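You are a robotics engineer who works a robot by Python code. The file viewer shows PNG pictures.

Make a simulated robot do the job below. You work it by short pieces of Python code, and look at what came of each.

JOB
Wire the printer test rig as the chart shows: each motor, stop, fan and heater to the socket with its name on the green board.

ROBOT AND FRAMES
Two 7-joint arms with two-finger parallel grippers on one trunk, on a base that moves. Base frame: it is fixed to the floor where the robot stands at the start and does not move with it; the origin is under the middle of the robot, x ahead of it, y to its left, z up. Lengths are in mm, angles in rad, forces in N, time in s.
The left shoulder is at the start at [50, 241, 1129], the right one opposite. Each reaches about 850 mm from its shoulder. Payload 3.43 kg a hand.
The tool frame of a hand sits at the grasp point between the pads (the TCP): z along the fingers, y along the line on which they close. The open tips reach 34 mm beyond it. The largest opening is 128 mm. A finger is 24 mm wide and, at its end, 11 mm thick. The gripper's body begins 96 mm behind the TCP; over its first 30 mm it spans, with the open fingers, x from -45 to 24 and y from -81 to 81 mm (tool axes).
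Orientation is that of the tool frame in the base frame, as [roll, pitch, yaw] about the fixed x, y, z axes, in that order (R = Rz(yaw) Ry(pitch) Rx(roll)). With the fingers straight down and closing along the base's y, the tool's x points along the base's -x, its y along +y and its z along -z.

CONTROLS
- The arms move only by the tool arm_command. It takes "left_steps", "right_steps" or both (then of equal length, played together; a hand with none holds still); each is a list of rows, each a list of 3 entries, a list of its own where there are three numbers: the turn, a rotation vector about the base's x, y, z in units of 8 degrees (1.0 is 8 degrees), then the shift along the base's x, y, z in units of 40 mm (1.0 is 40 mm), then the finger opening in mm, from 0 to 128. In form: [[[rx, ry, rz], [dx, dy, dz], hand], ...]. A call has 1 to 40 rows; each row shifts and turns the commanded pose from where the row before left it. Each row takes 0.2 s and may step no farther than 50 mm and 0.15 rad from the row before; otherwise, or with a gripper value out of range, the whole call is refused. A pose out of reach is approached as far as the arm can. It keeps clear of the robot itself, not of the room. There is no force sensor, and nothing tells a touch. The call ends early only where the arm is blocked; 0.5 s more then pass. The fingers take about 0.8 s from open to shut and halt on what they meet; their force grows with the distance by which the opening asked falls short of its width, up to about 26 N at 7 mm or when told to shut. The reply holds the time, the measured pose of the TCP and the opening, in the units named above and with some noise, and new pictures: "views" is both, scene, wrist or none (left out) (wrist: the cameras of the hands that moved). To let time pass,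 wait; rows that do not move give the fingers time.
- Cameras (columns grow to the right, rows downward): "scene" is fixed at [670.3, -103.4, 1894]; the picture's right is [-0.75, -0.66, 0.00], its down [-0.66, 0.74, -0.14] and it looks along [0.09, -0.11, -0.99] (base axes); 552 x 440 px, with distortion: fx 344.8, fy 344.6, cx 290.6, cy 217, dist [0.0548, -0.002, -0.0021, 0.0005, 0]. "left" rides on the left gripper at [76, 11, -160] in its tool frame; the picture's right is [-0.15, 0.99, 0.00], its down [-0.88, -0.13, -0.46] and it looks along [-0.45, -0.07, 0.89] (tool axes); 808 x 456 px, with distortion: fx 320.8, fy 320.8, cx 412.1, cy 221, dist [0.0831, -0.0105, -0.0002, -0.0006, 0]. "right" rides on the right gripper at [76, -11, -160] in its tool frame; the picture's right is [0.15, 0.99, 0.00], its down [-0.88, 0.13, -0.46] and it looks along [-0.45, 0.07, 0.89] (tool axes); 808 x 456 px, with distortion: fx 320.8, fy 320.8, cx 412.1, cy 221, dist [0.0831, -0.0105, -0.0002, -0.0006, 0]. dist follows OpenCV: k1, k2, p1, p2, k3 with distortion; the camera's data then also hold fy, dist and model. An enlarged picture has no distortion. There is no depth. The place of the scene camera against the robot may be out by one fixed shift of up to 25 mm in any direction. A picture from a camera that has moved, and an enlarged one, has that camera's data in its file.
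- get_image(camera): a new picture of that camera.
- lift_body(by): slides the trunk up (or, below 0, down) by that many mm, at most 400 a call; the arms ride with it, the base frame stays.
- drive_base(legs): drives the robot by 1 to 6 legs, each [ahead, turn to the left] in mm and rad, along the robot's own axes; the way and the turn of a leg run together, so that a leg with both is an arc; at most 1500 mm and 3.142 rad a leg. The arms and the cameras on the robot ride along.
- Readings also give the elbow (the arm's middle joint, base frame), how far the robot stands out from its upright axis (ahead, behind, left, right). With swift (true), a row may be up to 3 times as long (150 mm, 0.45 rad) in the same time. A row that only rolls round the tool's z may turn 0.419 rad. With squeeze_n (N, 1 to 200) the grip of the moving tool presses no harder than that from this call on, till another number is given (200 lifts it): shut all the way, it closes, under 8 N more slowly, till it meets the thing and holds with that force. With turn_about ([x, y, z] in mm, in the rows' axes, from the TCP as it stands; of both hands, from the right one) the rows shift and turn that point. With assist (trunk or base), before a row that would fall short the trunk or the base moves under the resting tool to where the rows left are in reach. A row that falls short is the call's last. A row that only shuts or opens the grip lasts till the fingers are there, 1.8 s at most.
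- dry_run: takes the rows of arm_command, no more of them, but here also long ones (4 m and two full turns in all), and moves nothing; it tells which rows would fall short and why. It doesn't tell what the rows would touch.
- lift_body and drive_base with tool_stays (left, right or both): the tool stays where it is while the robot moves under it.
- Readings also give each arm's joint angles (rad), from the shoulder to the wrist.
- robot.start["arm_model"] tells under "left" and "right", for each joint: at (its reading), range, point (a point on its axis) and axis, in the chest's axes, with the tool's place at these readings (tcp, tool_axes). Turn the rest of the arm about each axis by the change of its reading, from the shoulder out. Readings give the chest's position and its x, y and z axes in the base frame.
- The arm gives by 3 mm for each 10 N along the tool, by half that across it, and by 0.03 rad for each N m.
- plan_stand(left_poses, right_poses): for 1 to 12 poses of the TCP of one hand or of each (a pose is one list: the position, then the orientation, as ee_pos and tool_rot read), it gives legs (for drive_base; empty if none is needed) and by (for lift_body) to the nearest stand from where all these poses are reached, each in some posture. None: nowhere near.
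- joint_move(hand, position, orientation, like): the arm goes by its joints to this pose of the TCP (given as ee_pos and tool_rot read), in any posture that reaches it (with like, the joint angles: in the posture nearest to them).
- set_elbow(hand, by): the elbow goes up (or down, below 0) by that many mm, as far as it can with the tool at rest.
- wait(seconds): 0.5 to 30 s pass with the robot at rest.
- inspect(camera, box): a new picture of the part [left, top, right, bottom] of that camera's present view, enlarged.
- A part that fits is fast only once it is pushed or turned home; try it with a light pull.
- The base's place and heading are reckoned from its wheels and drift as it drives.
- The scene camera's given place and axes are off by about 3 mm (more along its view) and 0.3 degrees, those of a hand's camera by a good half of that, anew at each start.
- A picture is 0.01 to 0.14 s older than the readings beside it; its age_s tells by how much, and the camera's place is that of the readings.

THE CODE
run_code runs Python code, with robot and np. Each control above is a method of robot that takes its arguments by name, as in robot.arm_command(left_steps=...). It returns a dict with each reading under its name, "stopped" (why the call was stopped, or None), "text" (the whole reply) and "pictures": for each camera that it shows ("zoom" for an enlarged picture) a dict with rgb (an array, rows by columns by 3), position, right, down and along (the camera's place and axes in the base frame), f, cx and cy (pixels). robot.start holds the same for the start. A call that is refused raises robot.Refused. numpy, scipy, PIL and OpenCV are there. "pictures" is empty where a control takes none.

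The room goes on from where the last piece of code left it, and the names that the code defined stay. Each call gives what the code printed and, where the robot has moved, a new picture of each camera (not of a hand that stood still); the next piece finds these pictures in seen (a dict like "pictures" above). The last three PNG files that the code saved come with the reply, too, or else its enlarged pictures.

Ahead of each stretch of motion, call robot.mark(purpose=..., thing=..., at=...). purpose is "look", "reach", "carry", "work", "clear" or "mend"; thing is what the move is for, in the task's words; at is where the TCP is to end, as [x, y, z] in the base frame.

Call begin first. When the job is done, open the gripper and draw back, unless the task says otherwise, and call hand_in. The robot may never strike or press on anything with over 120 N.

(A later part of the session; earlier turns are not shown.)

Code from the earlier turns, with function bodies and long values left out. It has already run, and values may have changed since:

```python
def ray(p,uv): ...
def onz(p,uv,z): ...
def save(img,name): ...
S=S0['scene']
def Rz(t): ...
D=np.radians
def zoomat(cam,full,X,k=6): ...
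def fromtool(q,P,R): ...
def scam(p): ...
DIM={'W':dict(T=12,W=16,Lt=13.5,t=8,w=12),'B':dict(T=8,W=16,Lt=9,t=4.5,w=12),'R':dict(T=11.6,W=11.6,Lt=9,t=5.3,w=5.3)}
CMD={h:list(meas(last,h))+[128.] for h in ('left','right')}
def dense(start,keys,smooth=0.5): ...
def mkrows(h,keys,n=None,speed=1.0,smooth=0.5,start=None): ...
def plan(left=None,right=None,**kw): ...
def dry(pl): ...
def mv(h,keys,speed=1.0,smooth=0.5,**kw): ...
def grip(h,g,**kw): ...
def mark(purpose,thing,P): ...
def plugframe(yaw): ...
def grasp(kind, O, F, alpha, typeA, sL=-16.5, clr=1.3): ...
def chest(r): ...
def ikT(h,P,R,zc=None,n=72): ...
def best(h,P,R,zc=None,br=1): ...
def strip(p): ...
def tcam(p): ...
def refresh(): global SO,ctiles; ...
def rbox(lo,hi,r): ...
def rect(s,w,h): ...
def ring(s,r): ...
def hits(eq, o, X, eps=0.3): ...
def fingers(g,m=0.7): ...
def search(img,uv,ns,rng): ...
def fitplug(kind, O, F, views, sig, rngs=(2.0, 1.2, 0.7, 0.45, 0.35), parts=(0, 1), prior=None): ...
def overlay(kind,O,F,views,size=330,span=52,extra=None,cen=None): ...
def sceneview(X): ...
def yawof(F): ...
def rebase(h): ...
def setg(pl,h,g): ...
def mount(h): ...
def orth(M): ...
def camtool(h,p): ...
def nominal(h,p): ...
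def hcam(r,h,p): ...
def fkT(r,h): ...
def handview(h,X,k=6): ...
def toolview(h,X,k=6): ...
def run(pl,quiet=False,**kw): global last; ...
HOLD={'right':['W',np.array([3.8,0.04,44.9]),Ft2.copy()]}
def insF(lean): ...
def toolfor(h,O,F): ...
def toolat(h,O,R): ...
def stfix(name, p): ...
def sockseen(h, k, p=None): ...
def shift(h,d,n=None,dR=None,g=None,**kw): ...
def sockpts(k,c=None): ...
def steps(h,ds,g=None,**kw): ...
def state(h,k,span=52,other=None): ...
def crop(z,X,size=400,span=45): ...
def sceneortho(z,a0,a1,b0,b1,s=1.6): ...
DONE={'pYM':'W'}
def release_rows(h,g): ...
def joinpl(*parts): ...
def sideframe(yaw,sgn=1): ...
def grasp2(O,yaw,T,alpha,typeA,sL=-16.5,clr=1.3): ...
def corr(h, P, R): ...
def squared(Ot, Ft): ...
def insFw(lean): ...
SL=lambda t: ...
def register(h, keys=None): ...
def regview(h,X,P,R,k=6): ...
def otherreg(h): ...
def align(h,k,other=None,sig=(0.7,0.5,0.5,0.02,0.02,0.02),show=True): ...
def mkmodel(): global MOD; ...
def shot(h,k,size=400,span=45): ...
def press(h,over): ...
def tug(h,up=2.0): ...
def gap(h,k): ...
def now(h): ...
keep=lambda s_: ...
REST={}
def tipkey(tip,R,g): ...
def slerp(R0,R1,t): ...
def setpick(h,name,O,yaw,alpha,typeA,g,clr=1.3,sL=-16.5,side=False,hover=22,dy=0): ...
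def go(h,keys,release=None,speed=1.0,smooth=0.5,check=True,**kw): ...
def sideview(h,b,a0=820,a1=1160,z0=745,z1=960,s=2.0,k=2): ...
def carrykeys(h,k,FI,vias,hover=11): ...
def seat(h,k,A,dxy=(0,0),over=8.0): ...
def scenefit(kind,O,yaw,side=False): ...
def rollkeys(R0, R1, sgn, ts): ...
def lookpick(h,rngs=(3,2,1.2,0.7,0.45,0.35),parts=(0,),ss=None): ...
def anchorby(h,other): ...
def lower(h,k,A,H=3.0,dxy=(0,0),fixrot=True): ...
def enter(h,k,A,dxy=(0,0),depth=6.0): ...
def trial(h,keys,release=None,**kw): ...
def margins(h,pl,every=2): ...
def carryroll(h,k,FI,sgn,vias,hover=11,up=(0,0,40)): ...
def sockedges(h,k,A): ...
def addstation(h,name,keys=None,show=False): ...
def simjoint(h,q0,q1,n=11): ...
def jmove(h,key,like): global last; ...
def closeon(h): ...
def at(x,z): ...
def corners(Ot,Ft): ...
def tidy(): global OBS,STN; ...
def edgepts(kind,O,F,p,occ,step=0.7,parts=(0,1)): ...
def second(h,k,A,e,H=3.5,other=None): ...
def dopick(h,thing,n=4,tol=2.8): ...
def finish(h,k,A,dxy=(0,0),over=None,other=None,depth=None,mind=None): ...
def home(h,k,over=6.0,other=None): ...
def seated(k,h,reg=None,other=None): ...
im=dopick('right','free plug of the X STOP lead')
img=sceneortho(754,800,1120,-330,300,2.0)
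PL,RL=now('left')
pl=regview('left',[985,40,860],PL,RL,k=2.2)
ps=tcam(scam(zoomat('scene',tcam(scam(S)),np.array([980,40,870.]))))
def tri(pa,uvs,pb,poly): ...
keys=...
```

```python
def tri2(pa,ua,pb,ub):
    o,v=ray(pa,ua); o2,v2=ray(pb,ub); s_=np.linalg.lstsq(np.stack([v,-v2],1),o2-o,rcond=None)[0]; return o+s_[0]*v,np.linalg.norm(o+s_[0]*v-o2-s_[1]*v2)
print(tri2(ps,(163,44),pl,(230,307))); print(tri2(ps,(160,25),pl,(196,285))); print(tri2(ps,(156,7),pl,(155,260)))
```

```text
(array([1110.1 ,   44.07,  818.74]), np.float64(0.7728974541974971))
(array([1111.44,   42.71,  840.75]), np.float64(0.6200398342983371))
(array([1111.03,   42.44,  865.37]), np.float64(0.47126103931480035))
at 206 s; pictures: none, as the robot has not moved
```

```python
def bodypts(g=16):
    return np.array([[x,y,z] for x in (-45,24) for y in (-81,81) for z in (-96,-126)],float)
Ri=toolfor('right',SO['bXS'],insF((0,-1,0)))[1]; R0=CMD['right'][1]; Ry=Rz(D(-11))@Ri; P0=CMD['right'][0]+R0@HOLD['right'][1]
keys=[toolat('right',p_,R_)+(0,) for p_,R_ in [(P0+[0,0,40],R0),([765,-240,870],slerp(R0,Ry,.35)),([800,-80,895],slerp(R0,Ry,.72)),([890,30,890],slerp(R0,Ry,.95)),([1005,58,882],Ry),([1031,62,858],Ry),([1030,63,815],Ry),(SO['bXS']+[0,0,20],Ri)]]
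pl_=trial('right',keys,speed=.9)
for P_,R_,g_ in pl_['right'][1][-12:]:
    print(np.round(P_+R_@HOLD['right'][1]),'body max a',np.round((P_+bodypts()@R_.T)[:,0].max()))
```

```text
22 every row is in reach
[ 794. -110.  890.] body max a 882.0
[804. -80. 894.] body max a 886.0
[826. -48. 893.] body max a 904.0
[853. -15. 892.] body max a 926.0
[881.  17. 890.] body max a 950.0
[918.  36. 888.] body max a 985.0
[958.  47. 885.] body max a 1024.0
[998.  56. 878.] body max a 1062.0
[1025.   62.  850.] body max a 1090.0
[1021.   68.  814.] body max a 1092.0
[1010.   75.  806.] body max a 1087.0
[1004.   78.  803.] body max a 1085.0
at 206 s; pictures: scene
```

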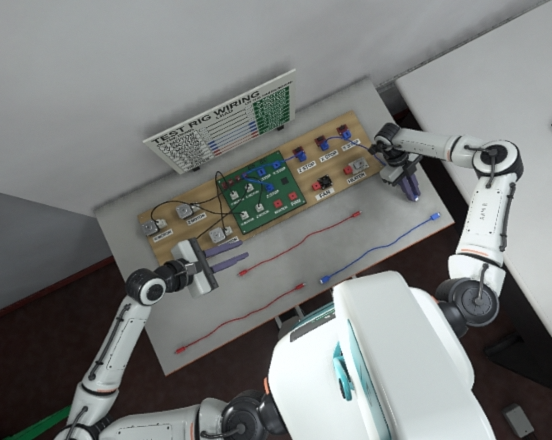

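```python
k1=[toolat('right',p_,R_)+(0,) for p_,R_ in [(P0+[0,0,40],R0),([765,-240,870],slerp(R0,Ry,.35)),([800,-80,895],slerp(R0,Ry,.72)),([890,30,890],slerp(R0,Ry,.95)),([1010,58,884],Ry),([1030,62,862],Ry)]]
k2=[toolat('right',p_,R_)+(0,) for p_,R_ in [([1031,62,818],Ry),([1022,67,807],slerp(Ry,Ri,.3)),(SO['bXS']+[0,0,20],Ri)]]
p1=mkrows('right',k1,speed=.9); p2=mkrows('right',k2,start=p1[1][-1],n=6,smooth=.3); pl_={'right':joinpl(p1,p2)}
for P_,R_,g_ in pl_['right'][1][-10:]: print(np.round(P_+R_@HOLD['right'][1]),np.round((P_+bodypts()@R_.T)[:,0].max()))
t_=dry(pl_); print(t_[:100]); assert 'every row' in t_
mark('carry','plug to X STOP on the board',k2[-1][0]-[0,0,20])
run(pl_)
A=align('right','bXS',other='left',sig=(1,.4,.6,.006,.008,.006)); e=sockedges('right','bXS',A)
```

```text
[956.  45. 887.] 1021.0
[995.  55. 882.] 1060.0
[1019.   60.  870.] 1084.0
[1030.   62.  862.] 1094.0
[1030.   62.  852.] 1095.0
[1030.   62.  833.] 1095.0
[1024.   66.  812.] 1093.0
[1014.   72.  806.] 1089.0
[1008.   76.  804.] 1086.0
[1004.   78.  803.] 1085.0
every row is in reach
right t 211.8 n 26 tcp [1004.65   49.12  833.81] err [ 0.27 -0.91 -1.46] ee [ 0.71 -0.42 -0.77] mrad [-1.2 -0.8  1.4] g 14.9 q [ 1.23  0.37 -1.52  0.84 -0.96  1.04 -1.41] zc 1181.2
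reg [ 0.54  0.01  0.17 -0.2  -0.   -0.58] [('bH', 1.1), ('bF', 0.7)]
own   [-0.74 -0.03  0.23  0.   -0.01 -0.  ] [1.0] tip-sock [ 0.77 -1.3  10.41]
both  [-0.36  0.04  0.06 -0.   -0.01 -0.  ] [0.94, 0.74] tip-sock [ 0.85 -1.13 10.04] other reg [ 0.09  0.58 -0.07] 7
socket seen (array([-0.14, -0.47,  0.  ]), array([13.1,  4. ]))
tilt (deg, a b) [ 0.01 -0.79] yaw 0.09960564561082126
socket edges: offset [-0.02  0.24] support a,b [ 9. 23.] rms 0.04
at 212 s; pictures: scene, right, a.png
```

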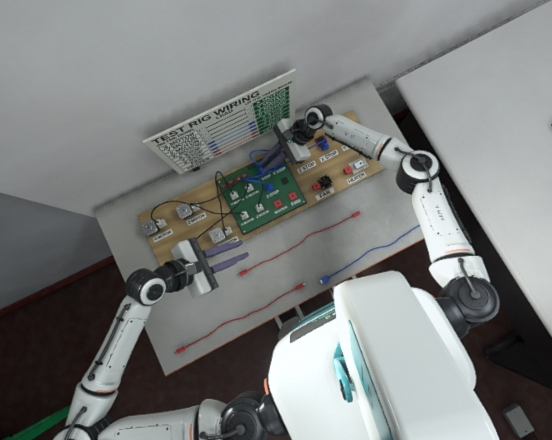

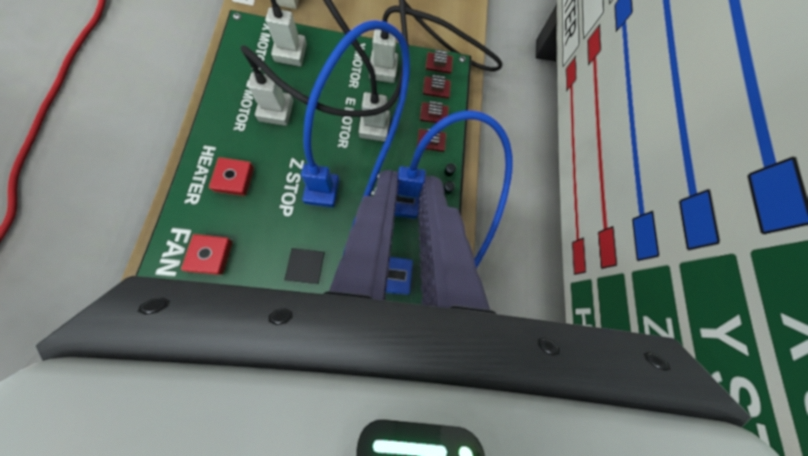

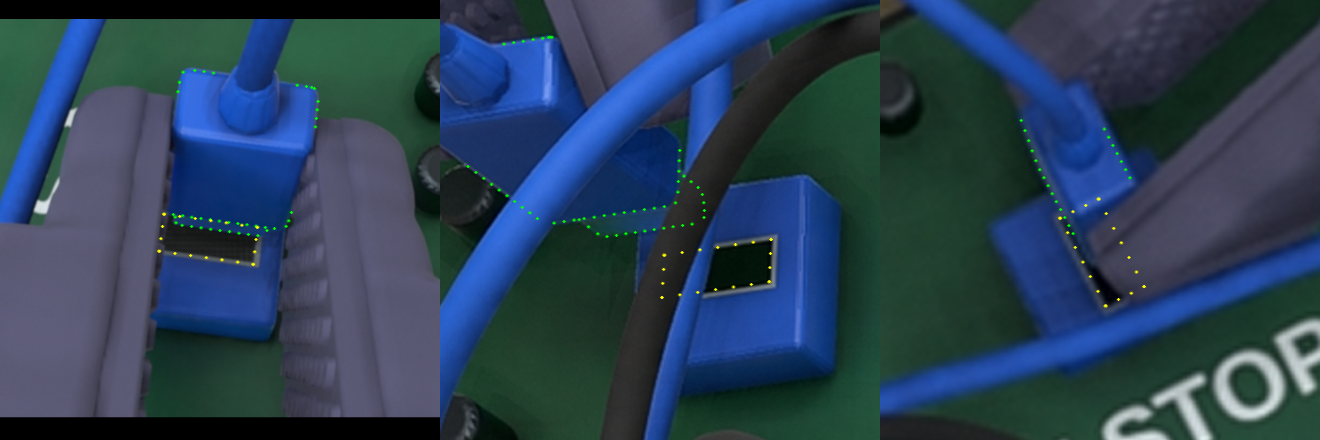

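```python
A,e=second('right','bXS',A,e,other='left')
finish('right','bXS',A,dxy=e,other='left')
```

```text
right t 212.5 n 3 tcp [1004.02   50.16  827.  ] err [ 0.5  -0.62 -1.34] ee [ 0.77 -1.05  0.35] mrad [-2.5  3.7 -0.9] g 14.9 q [ 1.21  0.36 -1.51  0.82 -0.95  1.05 -1.44] zc 1181.2
reg [-0.17 -1.04  0.18  0.15  0.08  0.62] [('bH', 0.5), ('bF', 0.5)]
own   [-0.14 -0.04  0.08  0.   -0.   -0.  ] [0.99] tip-sock [-0.7  -0.73  3.74]
both  [ 0.42  0.01 -0.17 -0.   -0.   -0.  ] [0.9, 0.62] tip-sock [-0.65 -0.48  3.18] other reg [ 0.09  0.58 -0.07] 7
socket seen (array([ 0.24, -1.82,  0.  ]), array([13.5,  2.5]))
tilt (deg, a b) [-0.28 -0.17] yaw 0.07296934201579694
socket edges: offset [ 0.17 -0.25] support a,b [ 9. 24.] rms 0.05
right t 213.6 n 4 tcp [1005.25   49.29  821.79] err [ 0.9  -1.72  1.62] ee [ 0.7  -1.84  1.83] mrad [0.5 2.6 3.1] g 14.9 q [ 1.2   0.34 -1.5   0.78 -0.95  1.06 -1.46] zc 1181.3
depth reached 2.1 of 5.0 commanded
at 214 s; pictures: scene, right, a.png
```

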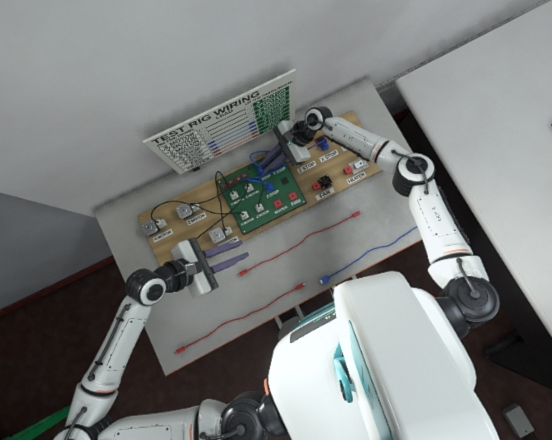

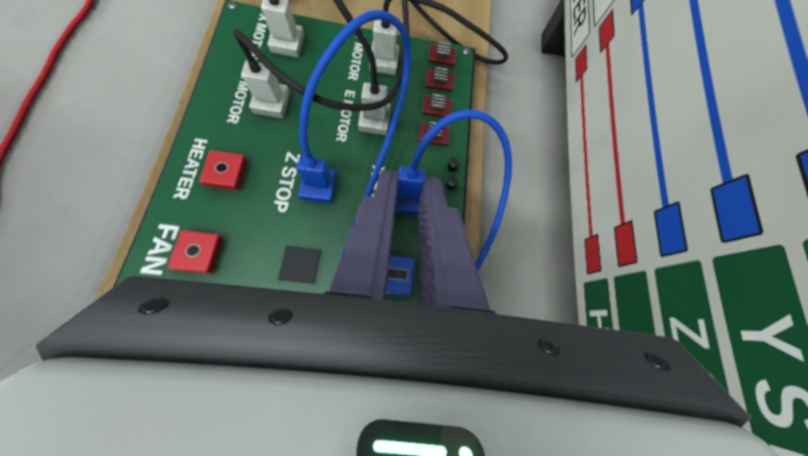

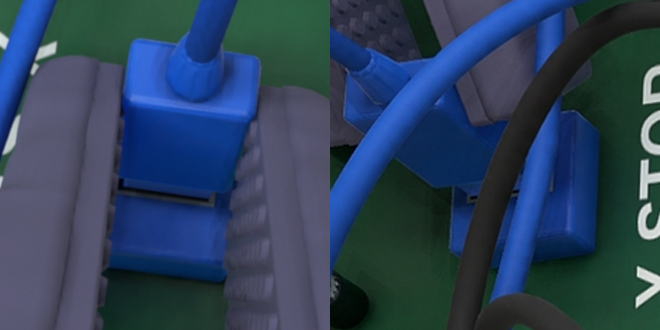

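```python
A2=align('right','bXS',other='left',sig=(0.5,0.25,0.3,0.006,0.008,0.006)); e2=sockedges('right','bXS',A2)
```

```text
reg [ 0.26  0.29 -0.05 -0.05 -0.04 -0.26] [('bH', 0.2), ('bF', 0.2)]
own   [-0.13 -0.04  0.05  0.   -0.01 -0.  ] [0.97] tip-sock [ 0.93 -0.   -2.06]
both  [-0.09 -0.04  0.02 -0.   -0.   -0.  ] [0.96, 0.45] tip-sock [ 0.93  0.05 -2.1 ] other reg [ 0.09  0.58 -0.07] 7
socket seen (array([-0.32, -2.78,  0.  ]), array([15.4,  2. ]))
tilt (deg, a b) [-0.26 -0.14] yaw 0.26370438136944696
socket edges: offset [ 0.   -0.14] support a,b [ 0. 18.] rms 0.03
at 214 s; pictures: a.png
```

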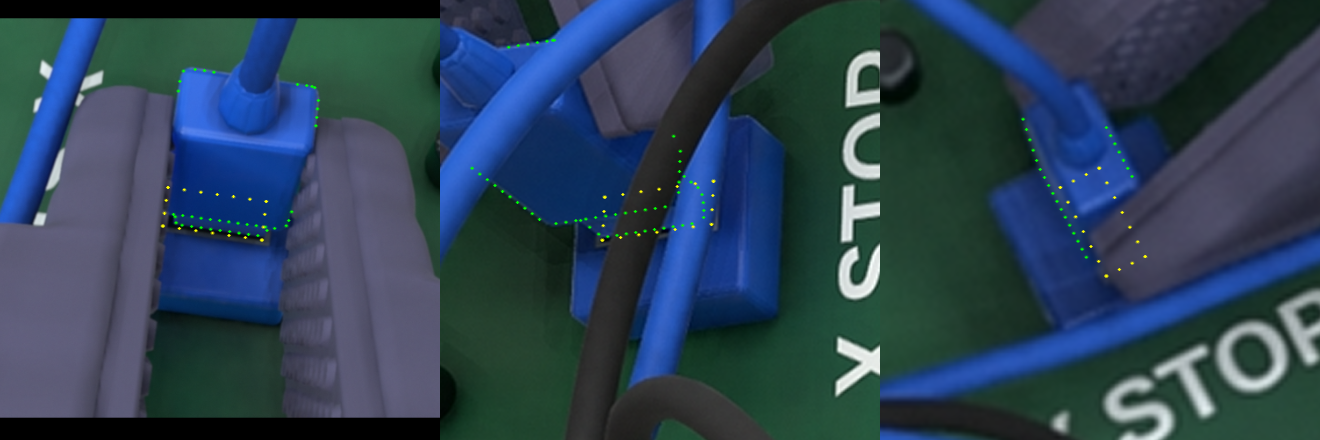

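```python
home('right','bXS',6.0,'left')
```

```text
right t 214.8 n 4 tcp [1004.4    49.31  815.08] err [ 0.05 -1.69  4.91] ee [-0.49 -2.08  6.33] mrad [6.1 2.8 5.1] g 14.9 q [ 1.19  0.33 -1.49  0.75 -0.94  1.06 -1.49] zc 1181.8
gap 0.32, arm gives 6.3
registered shoulder-socket [ 0.66  0.12 -0.1 ] refit [ 0.62  0.03 -0.  ] q [1.0] n 2
right t 215.4 n 2 tcp [1004.4    49.81  815.55] err [ 0.05 -1.19 -2.62] ee [-0.45 -1.64 -1.57] mrad [-6.1  5.5  2.3] g 14.9 q [ 1.19  0.33 -1.5   0.76 -0.96  1.05 -1.47] zc 1182.0
gap under pull 0.44
registered shoulder-socket [ 0.74  0.08 -0.39] refit [ 0.7  -0.01 -0.28] q [1.0] n 2
at 215 s; pictures: scene, right, a.png
```

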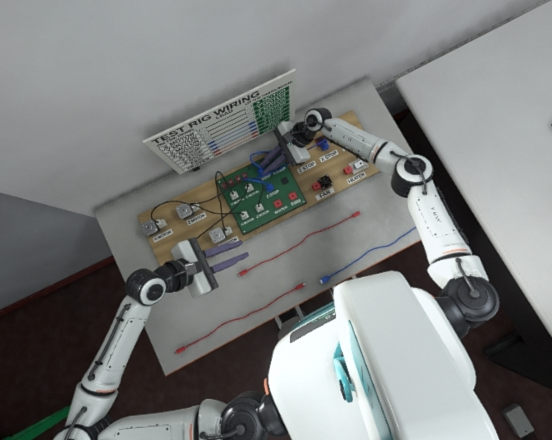

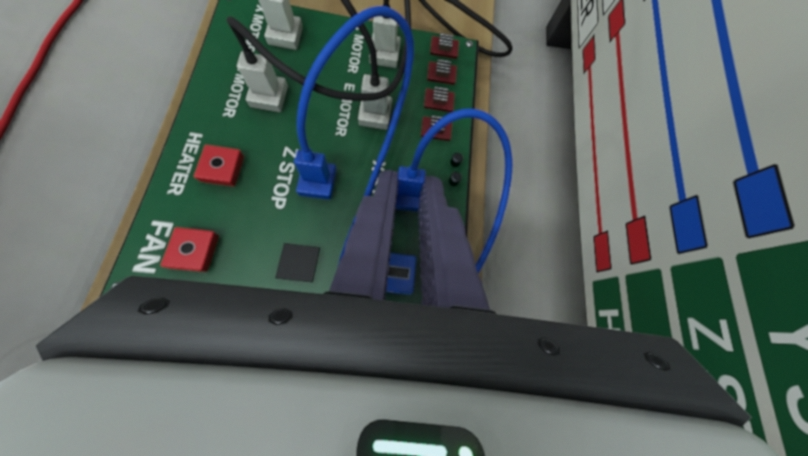

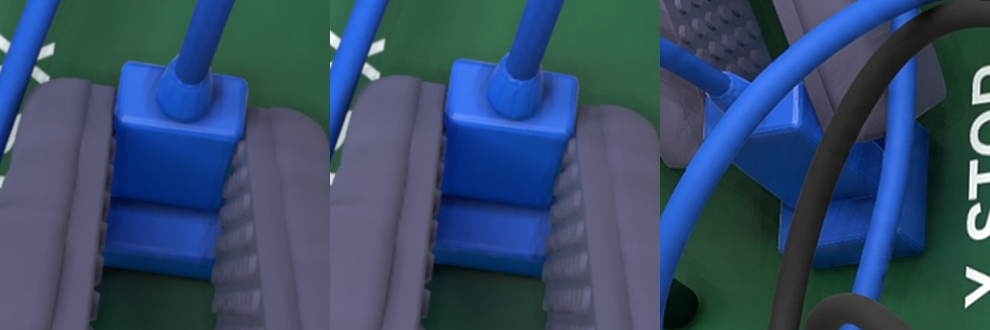

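```python
DONE['bXS']='B'
O1,yw,im0=scenefit('B',REST['B3L'][0][:2],np.degrees(REST['B3L'][1]))
P,R,_=CMD['right']
hk=setpick('right','B3L',REST['B3L'][0]+[0,1.3,0],REST['B3L'][1],55,True,26,clr=0.5,sL=-15.8)
above=hk[0]+34*hk[1][:,2]+[10,0,40]
keys=[(P-45*R[:,2]+[0,0,5],R,26),(P-80*R[:,2]+[-5,0,35],R,26),tipkey([780,40,890],slerp(R,hk[1],.6),26),tipkey(above,hk[1],26),hk]
assert np.linalg.norm(O1[:2]-REST['B3L'][0][:2])<4
mark('reach','plug of the Y STOP lead',hk[0]-[0,0,22])
go('right',keys,release=26)
im=lookpick('right'); save(im,'a.png')
```

```text
scene fit [595.53  66.28 753.5 ] 92.0 [0.62]
right t 219.3 n 15 tcp [597.29  28.59 799.84] err [ 0.24 -0.63 -1.03] ee [ 0.49 -1.13  0.02] mrad [-2.7  3.5 -1.3] g 26.1 q [ 0.87  1.18 -1.94  2.31 -1.79  0.21 -0.85] zc 1180.5
plug [596.59  66.91 753.87] 92.1 off anchor [ 0.77 -1.05  0.37  0.    0.   -0.  ] q [1.0] reg [0. 0. 0.] 0
at 219 s; pictures: scene, right, a.png
```

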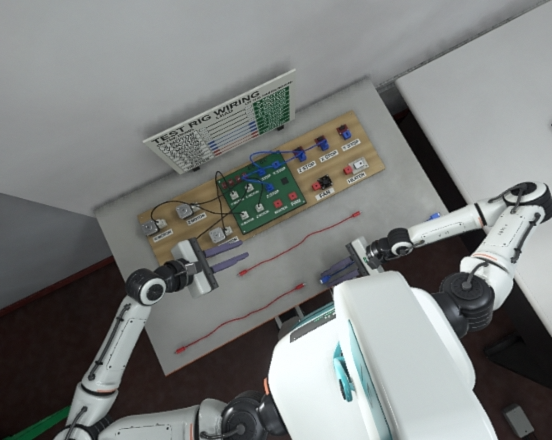

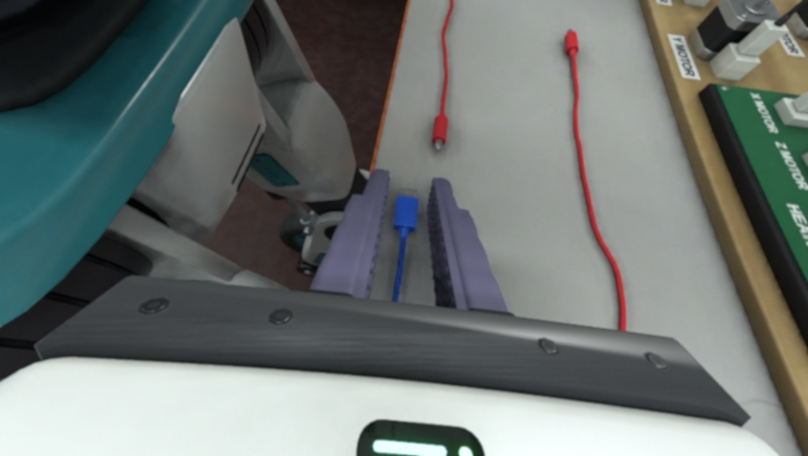

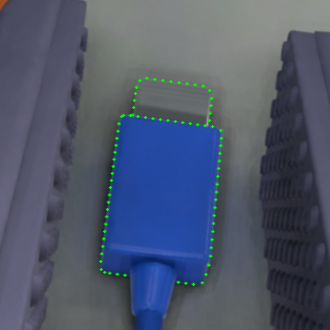

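```python
im=dopick('right','plug of the Y STOP lead'); save(im,'a.png')
P,R=now('right'); O0=REST['R2R'][0]; pv=regview('right',O0+[0,6,0],P,R)
print(DIM['R'], [m.shape for m in MOD['R']])
O1,F1,inf=fitplug('R',O0,plugframe(REST['R2R'][1]),[(pv,[])],[4,4,0.3,0.005,0.005,0.2],rngs=(4,3,2,1.5,1.0,0.7))
print(O1,np.degrees(yawof(F1)),inf['q'])
save(np.hstack([overlay('R',O1,F1,[(pv,[])],size=500),crop(pv,O1-6*F1[:,0],500,50)]),'b.png')
save(sceneortho(754,800,1120,-330,300,2.0),'c.png')
```

```text
right t 221.2 n 4 tcp [596.89  29.37 777.77] err [-0.8  -1.28 -1.6 ] ee [-0.58 -1.98 -0.07] mrad [1.7 3.3 2.2] g 26.1 q [ 0.87  1.13 -2.    2.24 -1.7   0.15 -0.96] zc 1178.3
plug [595.73  66.22 753.55] 92.1 off anchor [ 0.11 -0.16  0.05  0.   -0.    0.  ] q [1.0] reg [0. 0. 0.] 0
in tool [ 1.11  0.29 44.1 ] want [ 0.38 -0.   44.79] low corner above table -0.6
opening 15.2
held [ 0.91 -0.15 43.91] [-0.27  0.15 -0.06 -0.   -0.    0.  ] [0.96]
{'T': 11.6, 'W': 11.6, 'Lt': 9, 't': 5.3, 'w': 5.3} [(192, 3), (144, 3)]
[613.58 123.98 755.24] -89.99935019691898 [0.93]
at 222 s; pictures: scene, right, a.png, b.png, c.png
```

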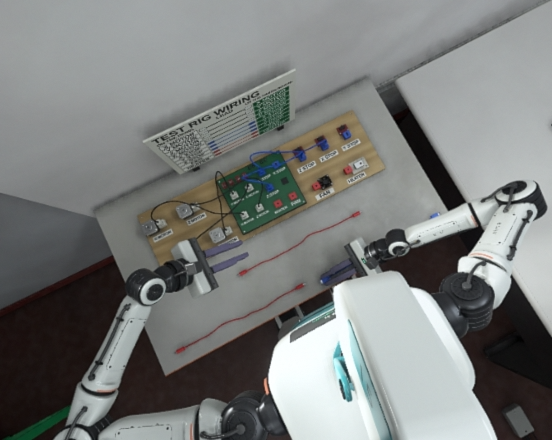

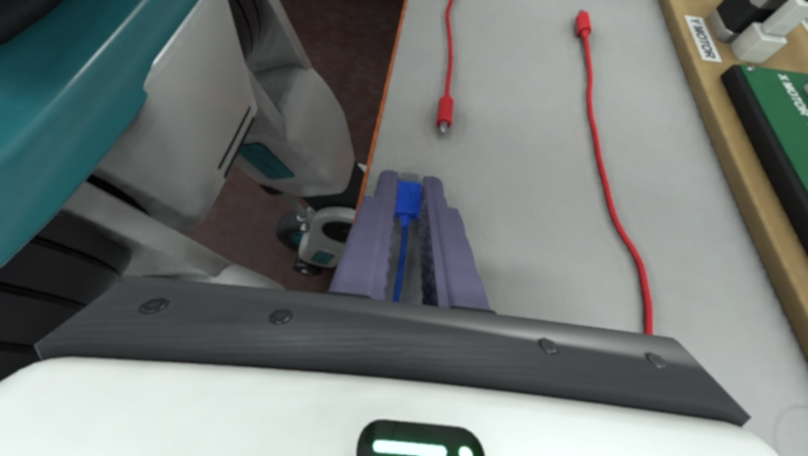

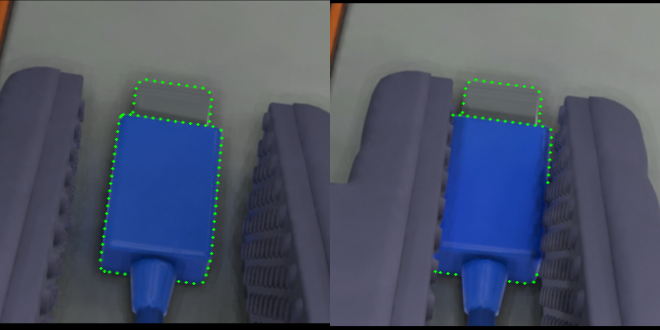

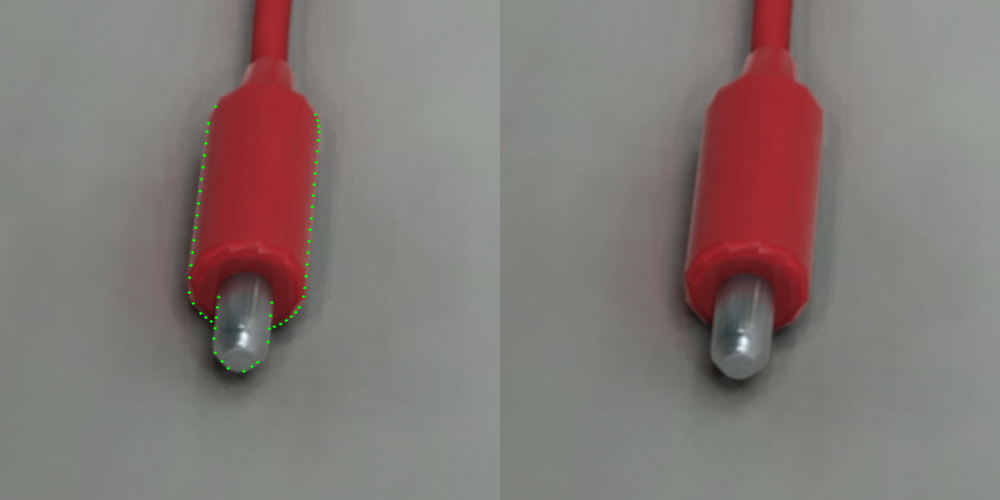

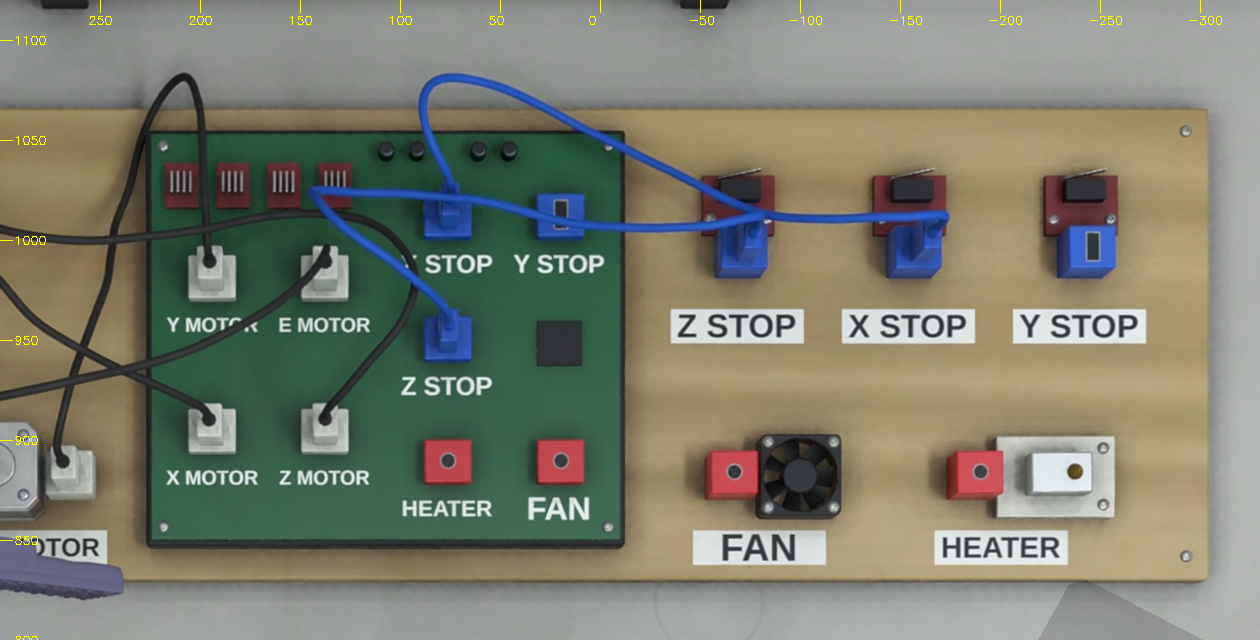

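```python
keys=carrykeys('right','pYS',insF((0,1,0)),[([695,-10,875],.4),([865,-160,895],.9),([985,-235,855],1)])
pl_=trial('right',keys,speed=.9)
for P_,R_,g_ in pl_['right'][1][-8:]: print(np.round(P_+R_@HOLD['right'][1]),np.round((P_+bodypts()@R_.T)[:,0].max()))
go('right',keys,speed=.9)
A=align('right','pYS',sig=(1,.4,.5,.006,.008,.006)); e=sockedges('right','pYS',A)
```

```text
18 every row is in reach
[ 821. -121.  889.] 902.0
[ 849. -146.  892.] 930.0
[ 884. -171.  888.] 965.0
[ 918. -193.  877.] 999.0
[ 953. -215.  865.] 1034.0
[ 982. -233.  842.] 1062.0
[ 988. -236.  815.] 1069.0
[ 989. -237.  801.] 1070.0
right t 226.0 n 18 tcp [ 989.15 -213.33  836.33] err [-0.19 -0.78 -1.61] ee [-0.33 -0.44  0.06] mrad [ 0.5 -0.3  4.6] g 15.1 q [ 1.49  0.36 -1.96  1.04 -1.89  1.57 -0.81] zc 1175.9
reg [-0.83 -0.76  0.51 -0.42 -0.54 -0.73] [('pYS', 0.8), ('pH', 0.4)]
own   [ 0.26  0.02 -0.05 -0.   -0.   -0.  ] [0.95] tip-sock [-0.9  -1.56  9.64]
socket seen (array([0.02, 0.11, 0.  ]), array([13. ,  5.7]))
tilt (deg, a b) [0.09 0.11] yaw 0.38056336015604975
socket edges: offset [-0.04  0.04] support a,b [22. 48.] rms 0.06
at 226 s; pictures: scene, right, a.png
```

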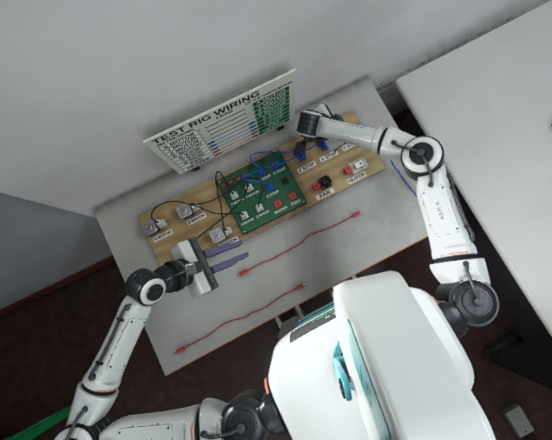

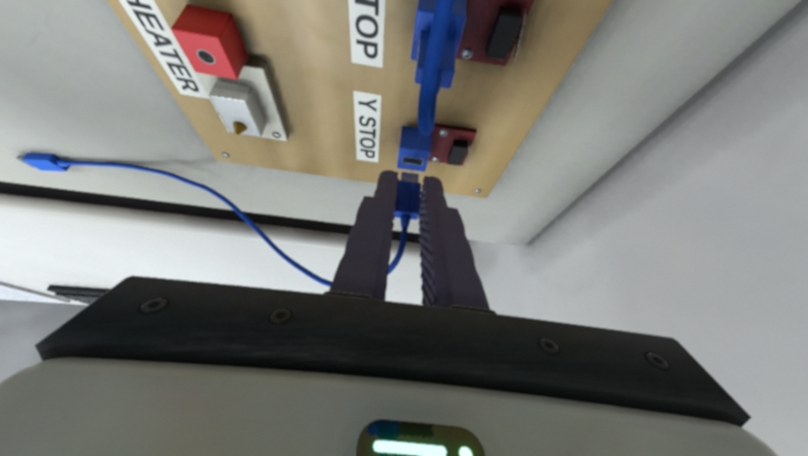

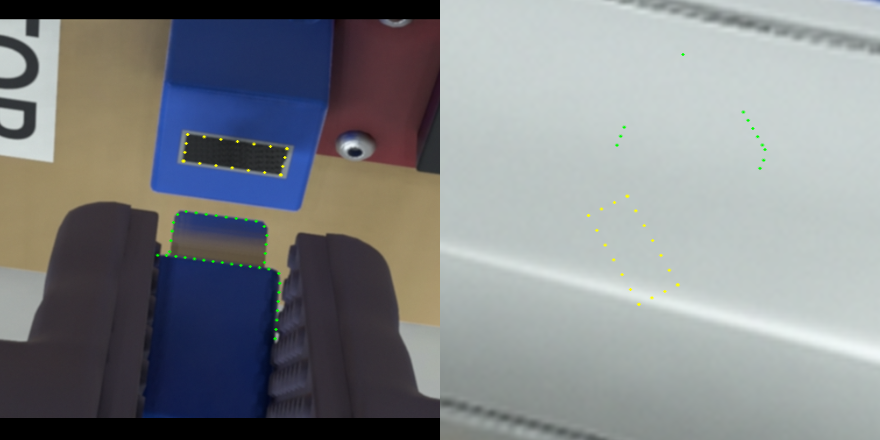

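```python
A,e=second('right','pYS',A,e)
finish('right','pYS',A,dxy=e)
```

```text
right t 226.8 n 3 tcp [ 990.24 -212.28  830.58] err [-0.06 -1.4  -1.17] ee [-0.46 -2.02  0.05] mrad [ 1.7 -1.3  3.3] g 15.1 q [ 1.48  0.35 -1.96  1.01 -1.89  1.56 -0.82] zc 1175.9
reg [-0.61 -0.17  0.62 -0.24 -0.29 -0.43] [('pYS', 0.5), ('pH', 0.2)]
own   [ 0.02  0.   -0.05 -0.    0.   -0.  ] [0.96] tip-sock [0.33 0.   3.98]
socket seen (array([0.07, 0.03, 0.  ]), array([12.8,  5.6]))
tilt (deg, a b) [0.06 0.06] yaw 0.3836702042729582
socket edges: offset [-0.04  0.01] support a,b [22. 48.] rms 0.06
right t 227.9 n 4 tcp [ 989.98 -212.72  823.53] err [ 0.06 -1.86  0.76] ee [-0.78 -1.33  2.34] mrad [-3.2 -2.7  4.2] g 15.1 q [ 1.46  0.34 -1.97  1.   -1.9   1.55 -0.82] zc 1176.0
depth reached 3.6 of 5.0 commanded
right t 228.9 n 4 tcp [ 990.18 -212.31  816.74] err [ 0.26 -1.44  3.98] ee [ 0.07 -1.32  5.04] mrad [-10.   -1.3  -3. ] g 15.1 q [ 1.45  0.32 -1.97  0.96 -1.9   1.54 -0.82] zc 1175.1
gap -1.18, arm gives 4.8
registered shoulder-socket [ 0.17 -0.43 -0.43] refit [ 0.02 -0.43 -0.46] q [0.74] n 1
right t 229.4 n 2 tcp [ 989.21 -212.52  817.24] err [-0.71 -1.65 -2.71] ee [-0.01 -1.68 -1.94] mrad [-0.6  0.   0.8] g 15.1 q [ 1.45  0.33 -1.97  0.98 -1.89  1.54 -0.82] zc 1175.7
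gap under pull -0.92
registered shoulder-socket [ 0.13 -0.39 -0.95] refit [ 0.02 -0.37 -0.99] q [0.77] n 1
at 229 s; pictures: scene, right, a.png
```

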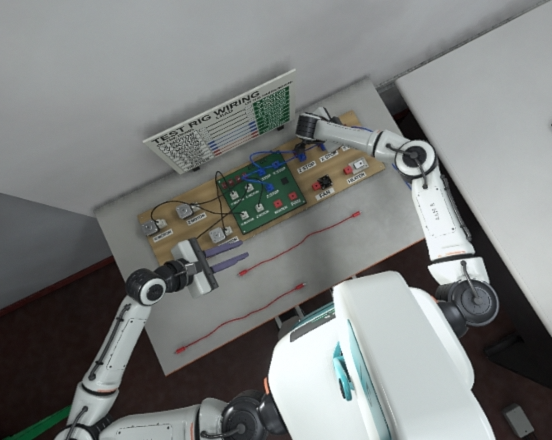

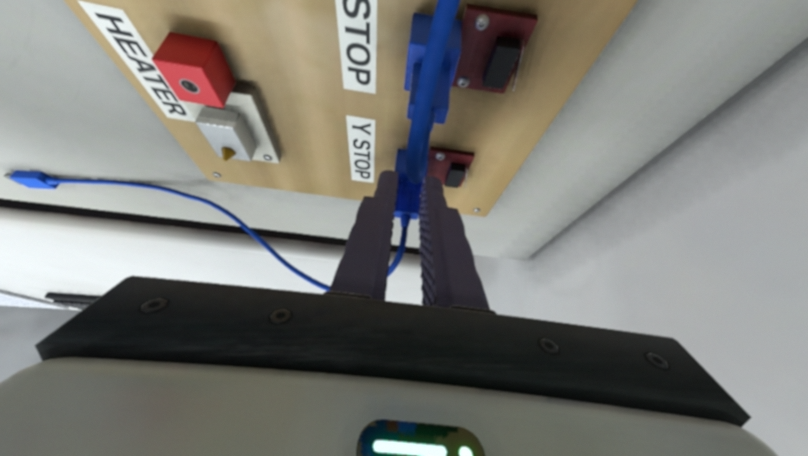

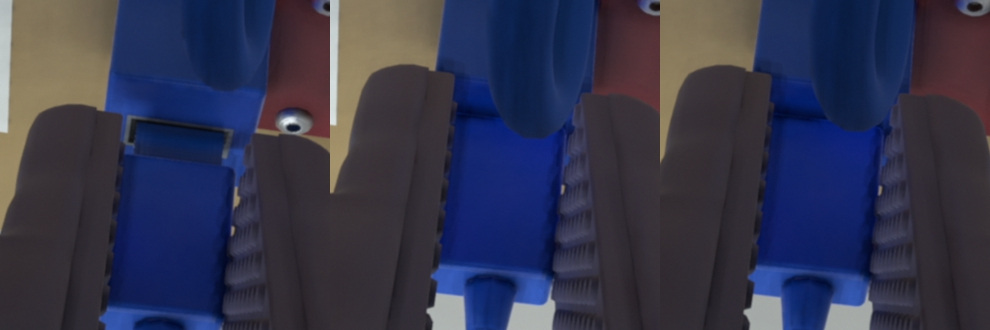

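```python
DONE['pYS']='B'
P,R,x,rs=register('right')
pc=fromtool(toolview('right',(np.array([700,-330,754.])-P)@R,1)[0],P,R) if False else None
p=regview('right',[650,-345,754],P,R)
save(p['rgb'],'a.png')
```

```text
at 229 s; pictures: a.png
```

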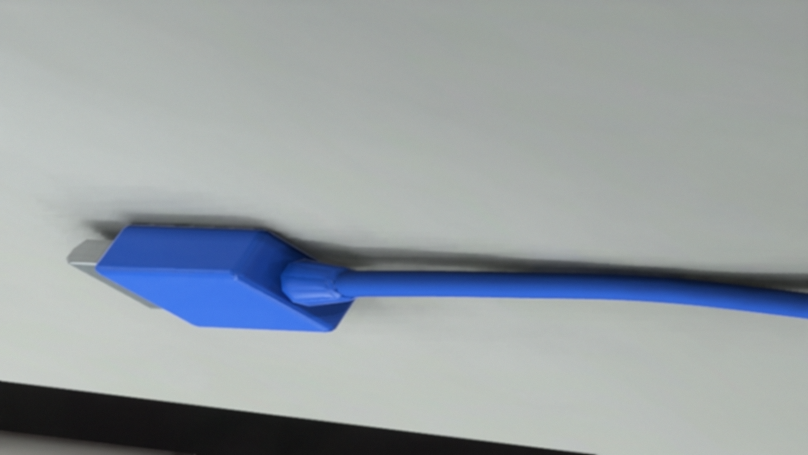

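```python
c1=onz(p,(97,268),757.7); c2=onz(p,(195,326),757.7); c3=onz(p,(331,331),757.7); c4=onz(p,(237,272),757.7); print(c1,c2,c3,c4)
O0=(c1+c2)/2; O0[2]=753.5; u=(c1+c2-c3-c4); yw=np.arctan2(u[1],u[0]); print(O0,np.degrees(yw))
O1,F1,inf=fitplug('B',O0,plugframe(yw),[(p,[])],[4,4,0.3,0.005,0.005,0.2],rngs=(4,3,2,1.5,1.0,0.7))
yw=yawof(F1); print(O1,np.degrees(yw),inf['q'])
save(overlay('B',O1,F1,[(p,[])],size=400),'a.png')
P,R,_=CMD['right']
hk=setpick('right','B3R',O1,yw,45,False,28,clr=0.7,sL=-16); above=hk[0]+34*hk[1][:,2]+[0,0,50]
keys=[(P+[0,6,30],R,26),(P+[-14,4,90],R,26),tipkey([830,-290,925],slerp(R,hk[1],.5),28),tipkey(above,slerp(R,hk[1],.95),28),hk]
trial('right',keys,release=26); print(hk[0],'camera at grasp',hk[0]-[0,0,22]+hk[1]@[76,-11,-160])
```

```text
[ 657.45 -346.14  757.7 ] [ 658.82 -361.53  757.7 ] [ 681.85 -357.23  757.7 ] [ 680.41 -341.65  757.7 ]
[ 658.14 -353.84  753.5 ] -169.1636252160035
[ 656.9  -354.44  753.45] -169.77207870622897 [0.81]
15 every row is in reach
[ 688.13 -348.8   804.3 ] camera at grasp [ 850.4  -308.35  841.7 ]
at 229 s; pictures: scene, a.png
```

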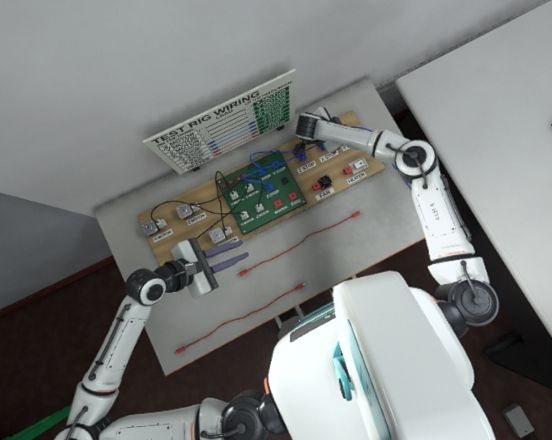

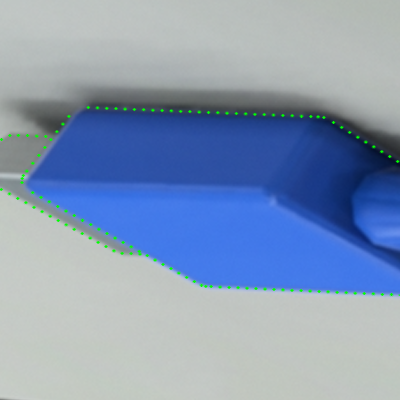

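```python
mark('reach','free plug of the Y STOP lead',hk[0]-[0,0,22])
go('right',keys,release=26)
im=lookpick('right'); save(im,'a.png')
pl=regview('left',[995,20,850],*now('left'),k=2.2)
ps=tcam(scam(zoomat('scene',tcam(scam(S)),np.array([990,0,850.]))))
save(pl['rgb'],'b.png'); save(ps['rgb'],'c.png')
```

```text
right t 233.4 n 15 tcp [ 687.35 -350.23  803.22] err [-0.78 -1.43 -1.08] ee [-1.24 -1.37 -0.6 ] mrad [2.9 0.6 4.6] g 27.9 q [ 1.54  1.04 -2.23  1.49 -1.34  1.66  0.19] zc 1177.1
plug [ 656.41 -355.6   753.18] -170.1 off anchor [ 0.68  1.06 -0.32  0.    0.   -0.01] q [0.95] reg [0. 0. 0.] 0
at 233 s; pictures: scene, right, a.png, b.png, c.png
```

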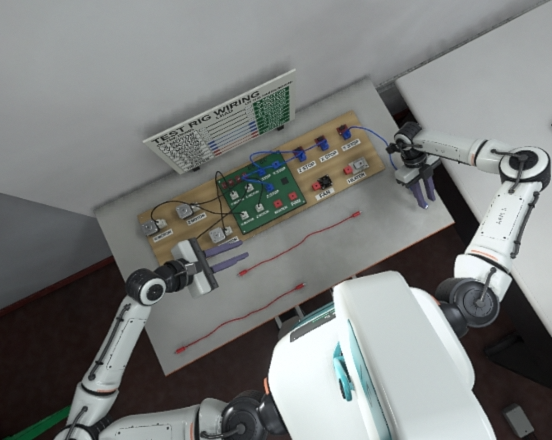

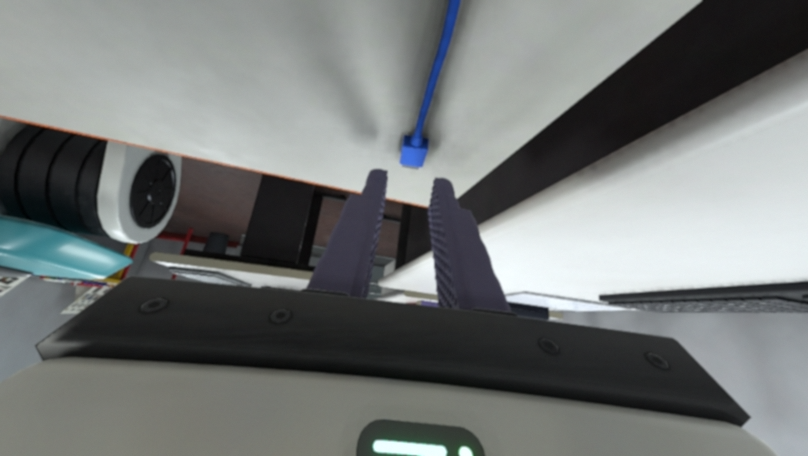

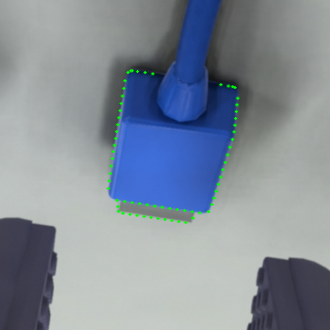

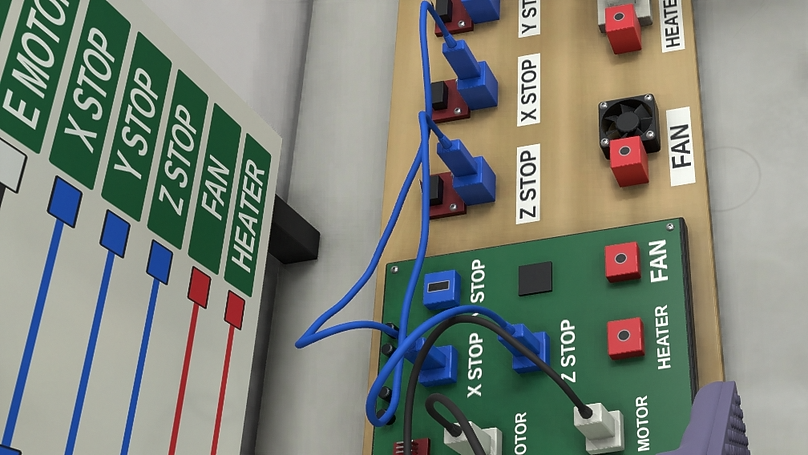

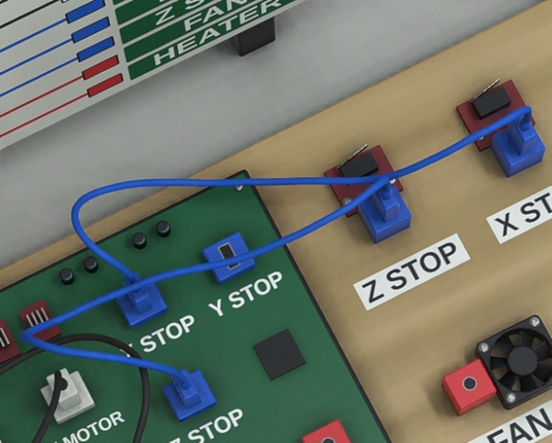

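```python
print('Z lead'); ZL=tri(ps,[(370,193),(330,219),(290,238),(250,254),(210,265),(170,274),(130,288)],pl,[(424,115),(425,170),(425,225),(417,270),(405,310),(398,370),(392,410)])
print('X lead'); XL=tri(ps,[(500,121),(450,146),(400,172),(350,181),(300,181),(250,182),(200,183),(150,183),(110,187),(80,202)],pl,[(425,5),(428,70),(429,120),(417,160),(395,215),(375,265),(345,302),(318,323),(299,343)])
im=dopick('right','free plug of the Y STOP lead'); save(im,'a.png')
```

```text
Z lead
(370, 193) 0.1 [984. -53. 839.] [424. 121.]
(330, 219) 0.1 [980. -27. 844.] [425. 148.]
(290, 238) 0.1 [982.  -5. 837.] [425. 188.]
(250, 254) 0.1 [986.  17. 829.] [424. 230.]
(210, 265) 0.0 [992.  38. 824.] [418. 267.]
(170, 274) 0.1 [998.  59. 822.] [407. 302.]
(130, 288) 0.0 [1002.   82.  820.] [402. 338.]
X lead
(500, 121) 0.1 [ 989. -134.  836.] [426.  24.]
(450, 146) 0.1 [ 991. -106.  827.] [428.  71.]
(400, 172) 0.1 [992. -76. 822.] [429. 114.]
(350, 181) 0.2 [1002.  -51.  816.] [418. 156.]
(300, 181) 0.3 [1017.  -28.  806.] [401. 200.]
(250, 182) 0.1 [1032.   -5.  799.] [385. 241.]
(200, 183) 0.1 [1044.   20.  798.] [364. 278.]
(150, 183) 0.2 [1054.   45.  806.] [337. 308.]
(110, 187) 0.2 [1057.   66.  820.] [313. 329.]
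(80, 202) 0.3 [1051.   85.  835.] [299. 343.]
right t 234.9 n 4 tcp [ 687.52 -349.61  781.7 ] err [-0.94 -0.89 -0.9 ] ee [-0.5  -2.01 -0.6 ] mrad [-3.5  5.8 -0.9] g 27.9 q [ 1.48  1.   -2.22  1.42 -1.33  1.61  0.19] zc 1177.1
plug [ 655.68 -355.83  753.71] -170.2 off anchor [ 1.44  1.16  0.21  0.    0.   -0.  ] q [0.98] reg [0. 0. 0.] 0
in tool [-2.87  0.69 42.74] want [-2.07 -0.   42.8 ] low corner above table -0.0
opening 15.0
held [-3.48 -0.06 42.57] [ 0.3  -0.06  0.55 -0.   -0.    0.  ] [0.93]
at 236 s; pictures: scene, right, a.png
```

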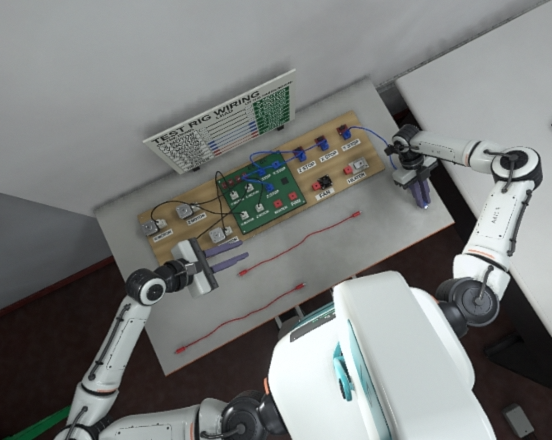

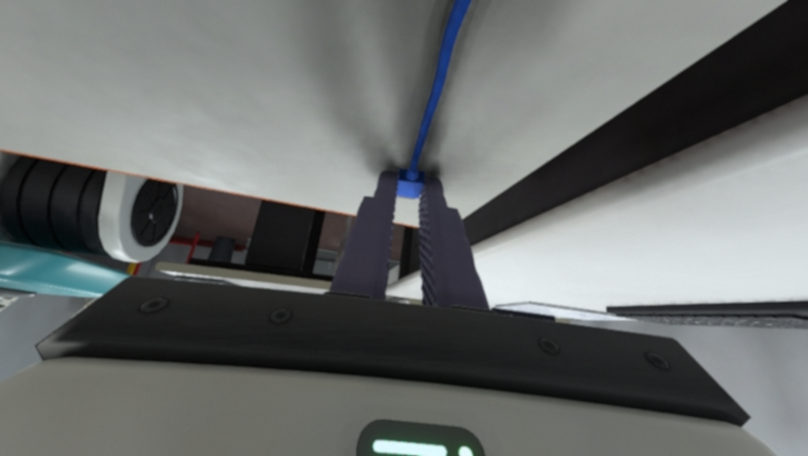

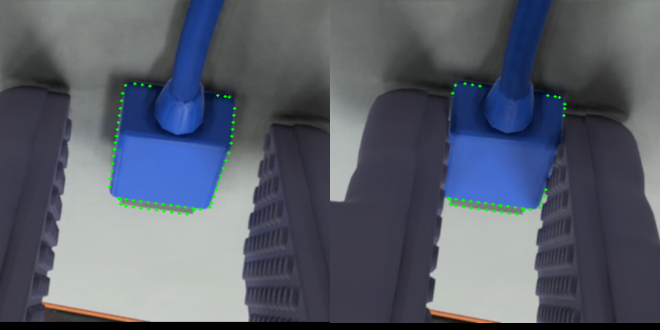

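```python
Ri=toolfor('right',SO['bYS'],insF((0,-1,0)))[1]; R0=CMD['right'][1]; Ry=Rz(D(-5))@Ri; P0=CMD['right'][0]+R0@HOLD['right'][1]
k1=[toolat('right',p_,R_)+(0,) for p_,R_ in [(P0+[0,0,40],R0),([745,-270,870],slerp(R0,Ry,.35)),([805,-120,895],slerp(R0,Ry,.72)),([895,-15,890],slerp(R0,Ry,.95)),([1000,18,878],Ry),([1017,21,855],Ry)]]
k2=[toolat('right',p_,R_)+(0,) for p_,R_ in [([1017,21,815],Ry),([1012,22,806],slerp(Ry,Ri,.4)),(SO['bYS']+[0,0,20],Ri)]]
p1=mkrows('right',k1,speed=.9); p2=mkrows('right',k2,start=p1[1][-1],n=5,smooth=.3); pl_={'right':joinpl(p1,p2)}
for P_,R_,g_ in pl_['right'][1][-9:]: print(np.round(P_+R_@HOLD['right'][1]),np.round((P_+bodypts()@R_.T)[:,0].max()))
t_=dry(pl_); print(t_[:100]); assert 'every row' in t_
mark('carry','plug to Y STOP on the board',k2[-1][0]-[0,0,20])
run(pl_)
A=align('right','bYS',other='left',sig=(1,.4,.6,.006,.008,.006)); e=sockedges('right','bYS',A)
```

```text
[943.   0. 884.] 1018.0
[983.  12. 877.] 1057.0
[1007.   19.  864.] 1081.0
[1017.   21.  855.] 1091.0
[1017.   21.  847.] 1091.0
[1017.   21.  832.] 1091.0
[1013.   22.  812.] 1089.0
[1007.   23.  805.] 1087.0
[1004.   23.  803.] 1085.0
every row is in reach
right t 240.9 n 25 tcp [1004.36   -4.92  834.11] err [-0.02 -0.53 -1.91] ee [ 0.61 -0.87 -0.82] mrad [-5.2 -1.3 -5. ] g 15.0 q [ 1.25  0.48 -1.56  0.87 -0.89  1.08 -1.48] zc 1177.5
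reg [-0.02 -0.52  0.32  0.13  0.11  0.13] [('bH', 0.5), ('bF', 0.5)]
own   [-0.72  0.05  0.32  0.   -0.02  0.  ] [0.82] tip-sock [ 0.21 -1.73 10.  ]
both  [-0.11  0.13  0.09 -0.   -0.01  0.  ] [0.86, 0.62] tip-sock [ 0.28 -1.46  9.39] other reg [ 0.09  0.58 -0.07] 7
socket seen (array([-0.53, -1.  ,  0.  ]), array([13.5,  3.7]))
tilt (deg, a b) [ 0.19 -1.01] yaw -0.15938770199079816
socket edges: offset [-0.09 -0.09] support a,b [ 7. 24.] rms 0.03
at 241 s; pictures: scene, right, a.png
```

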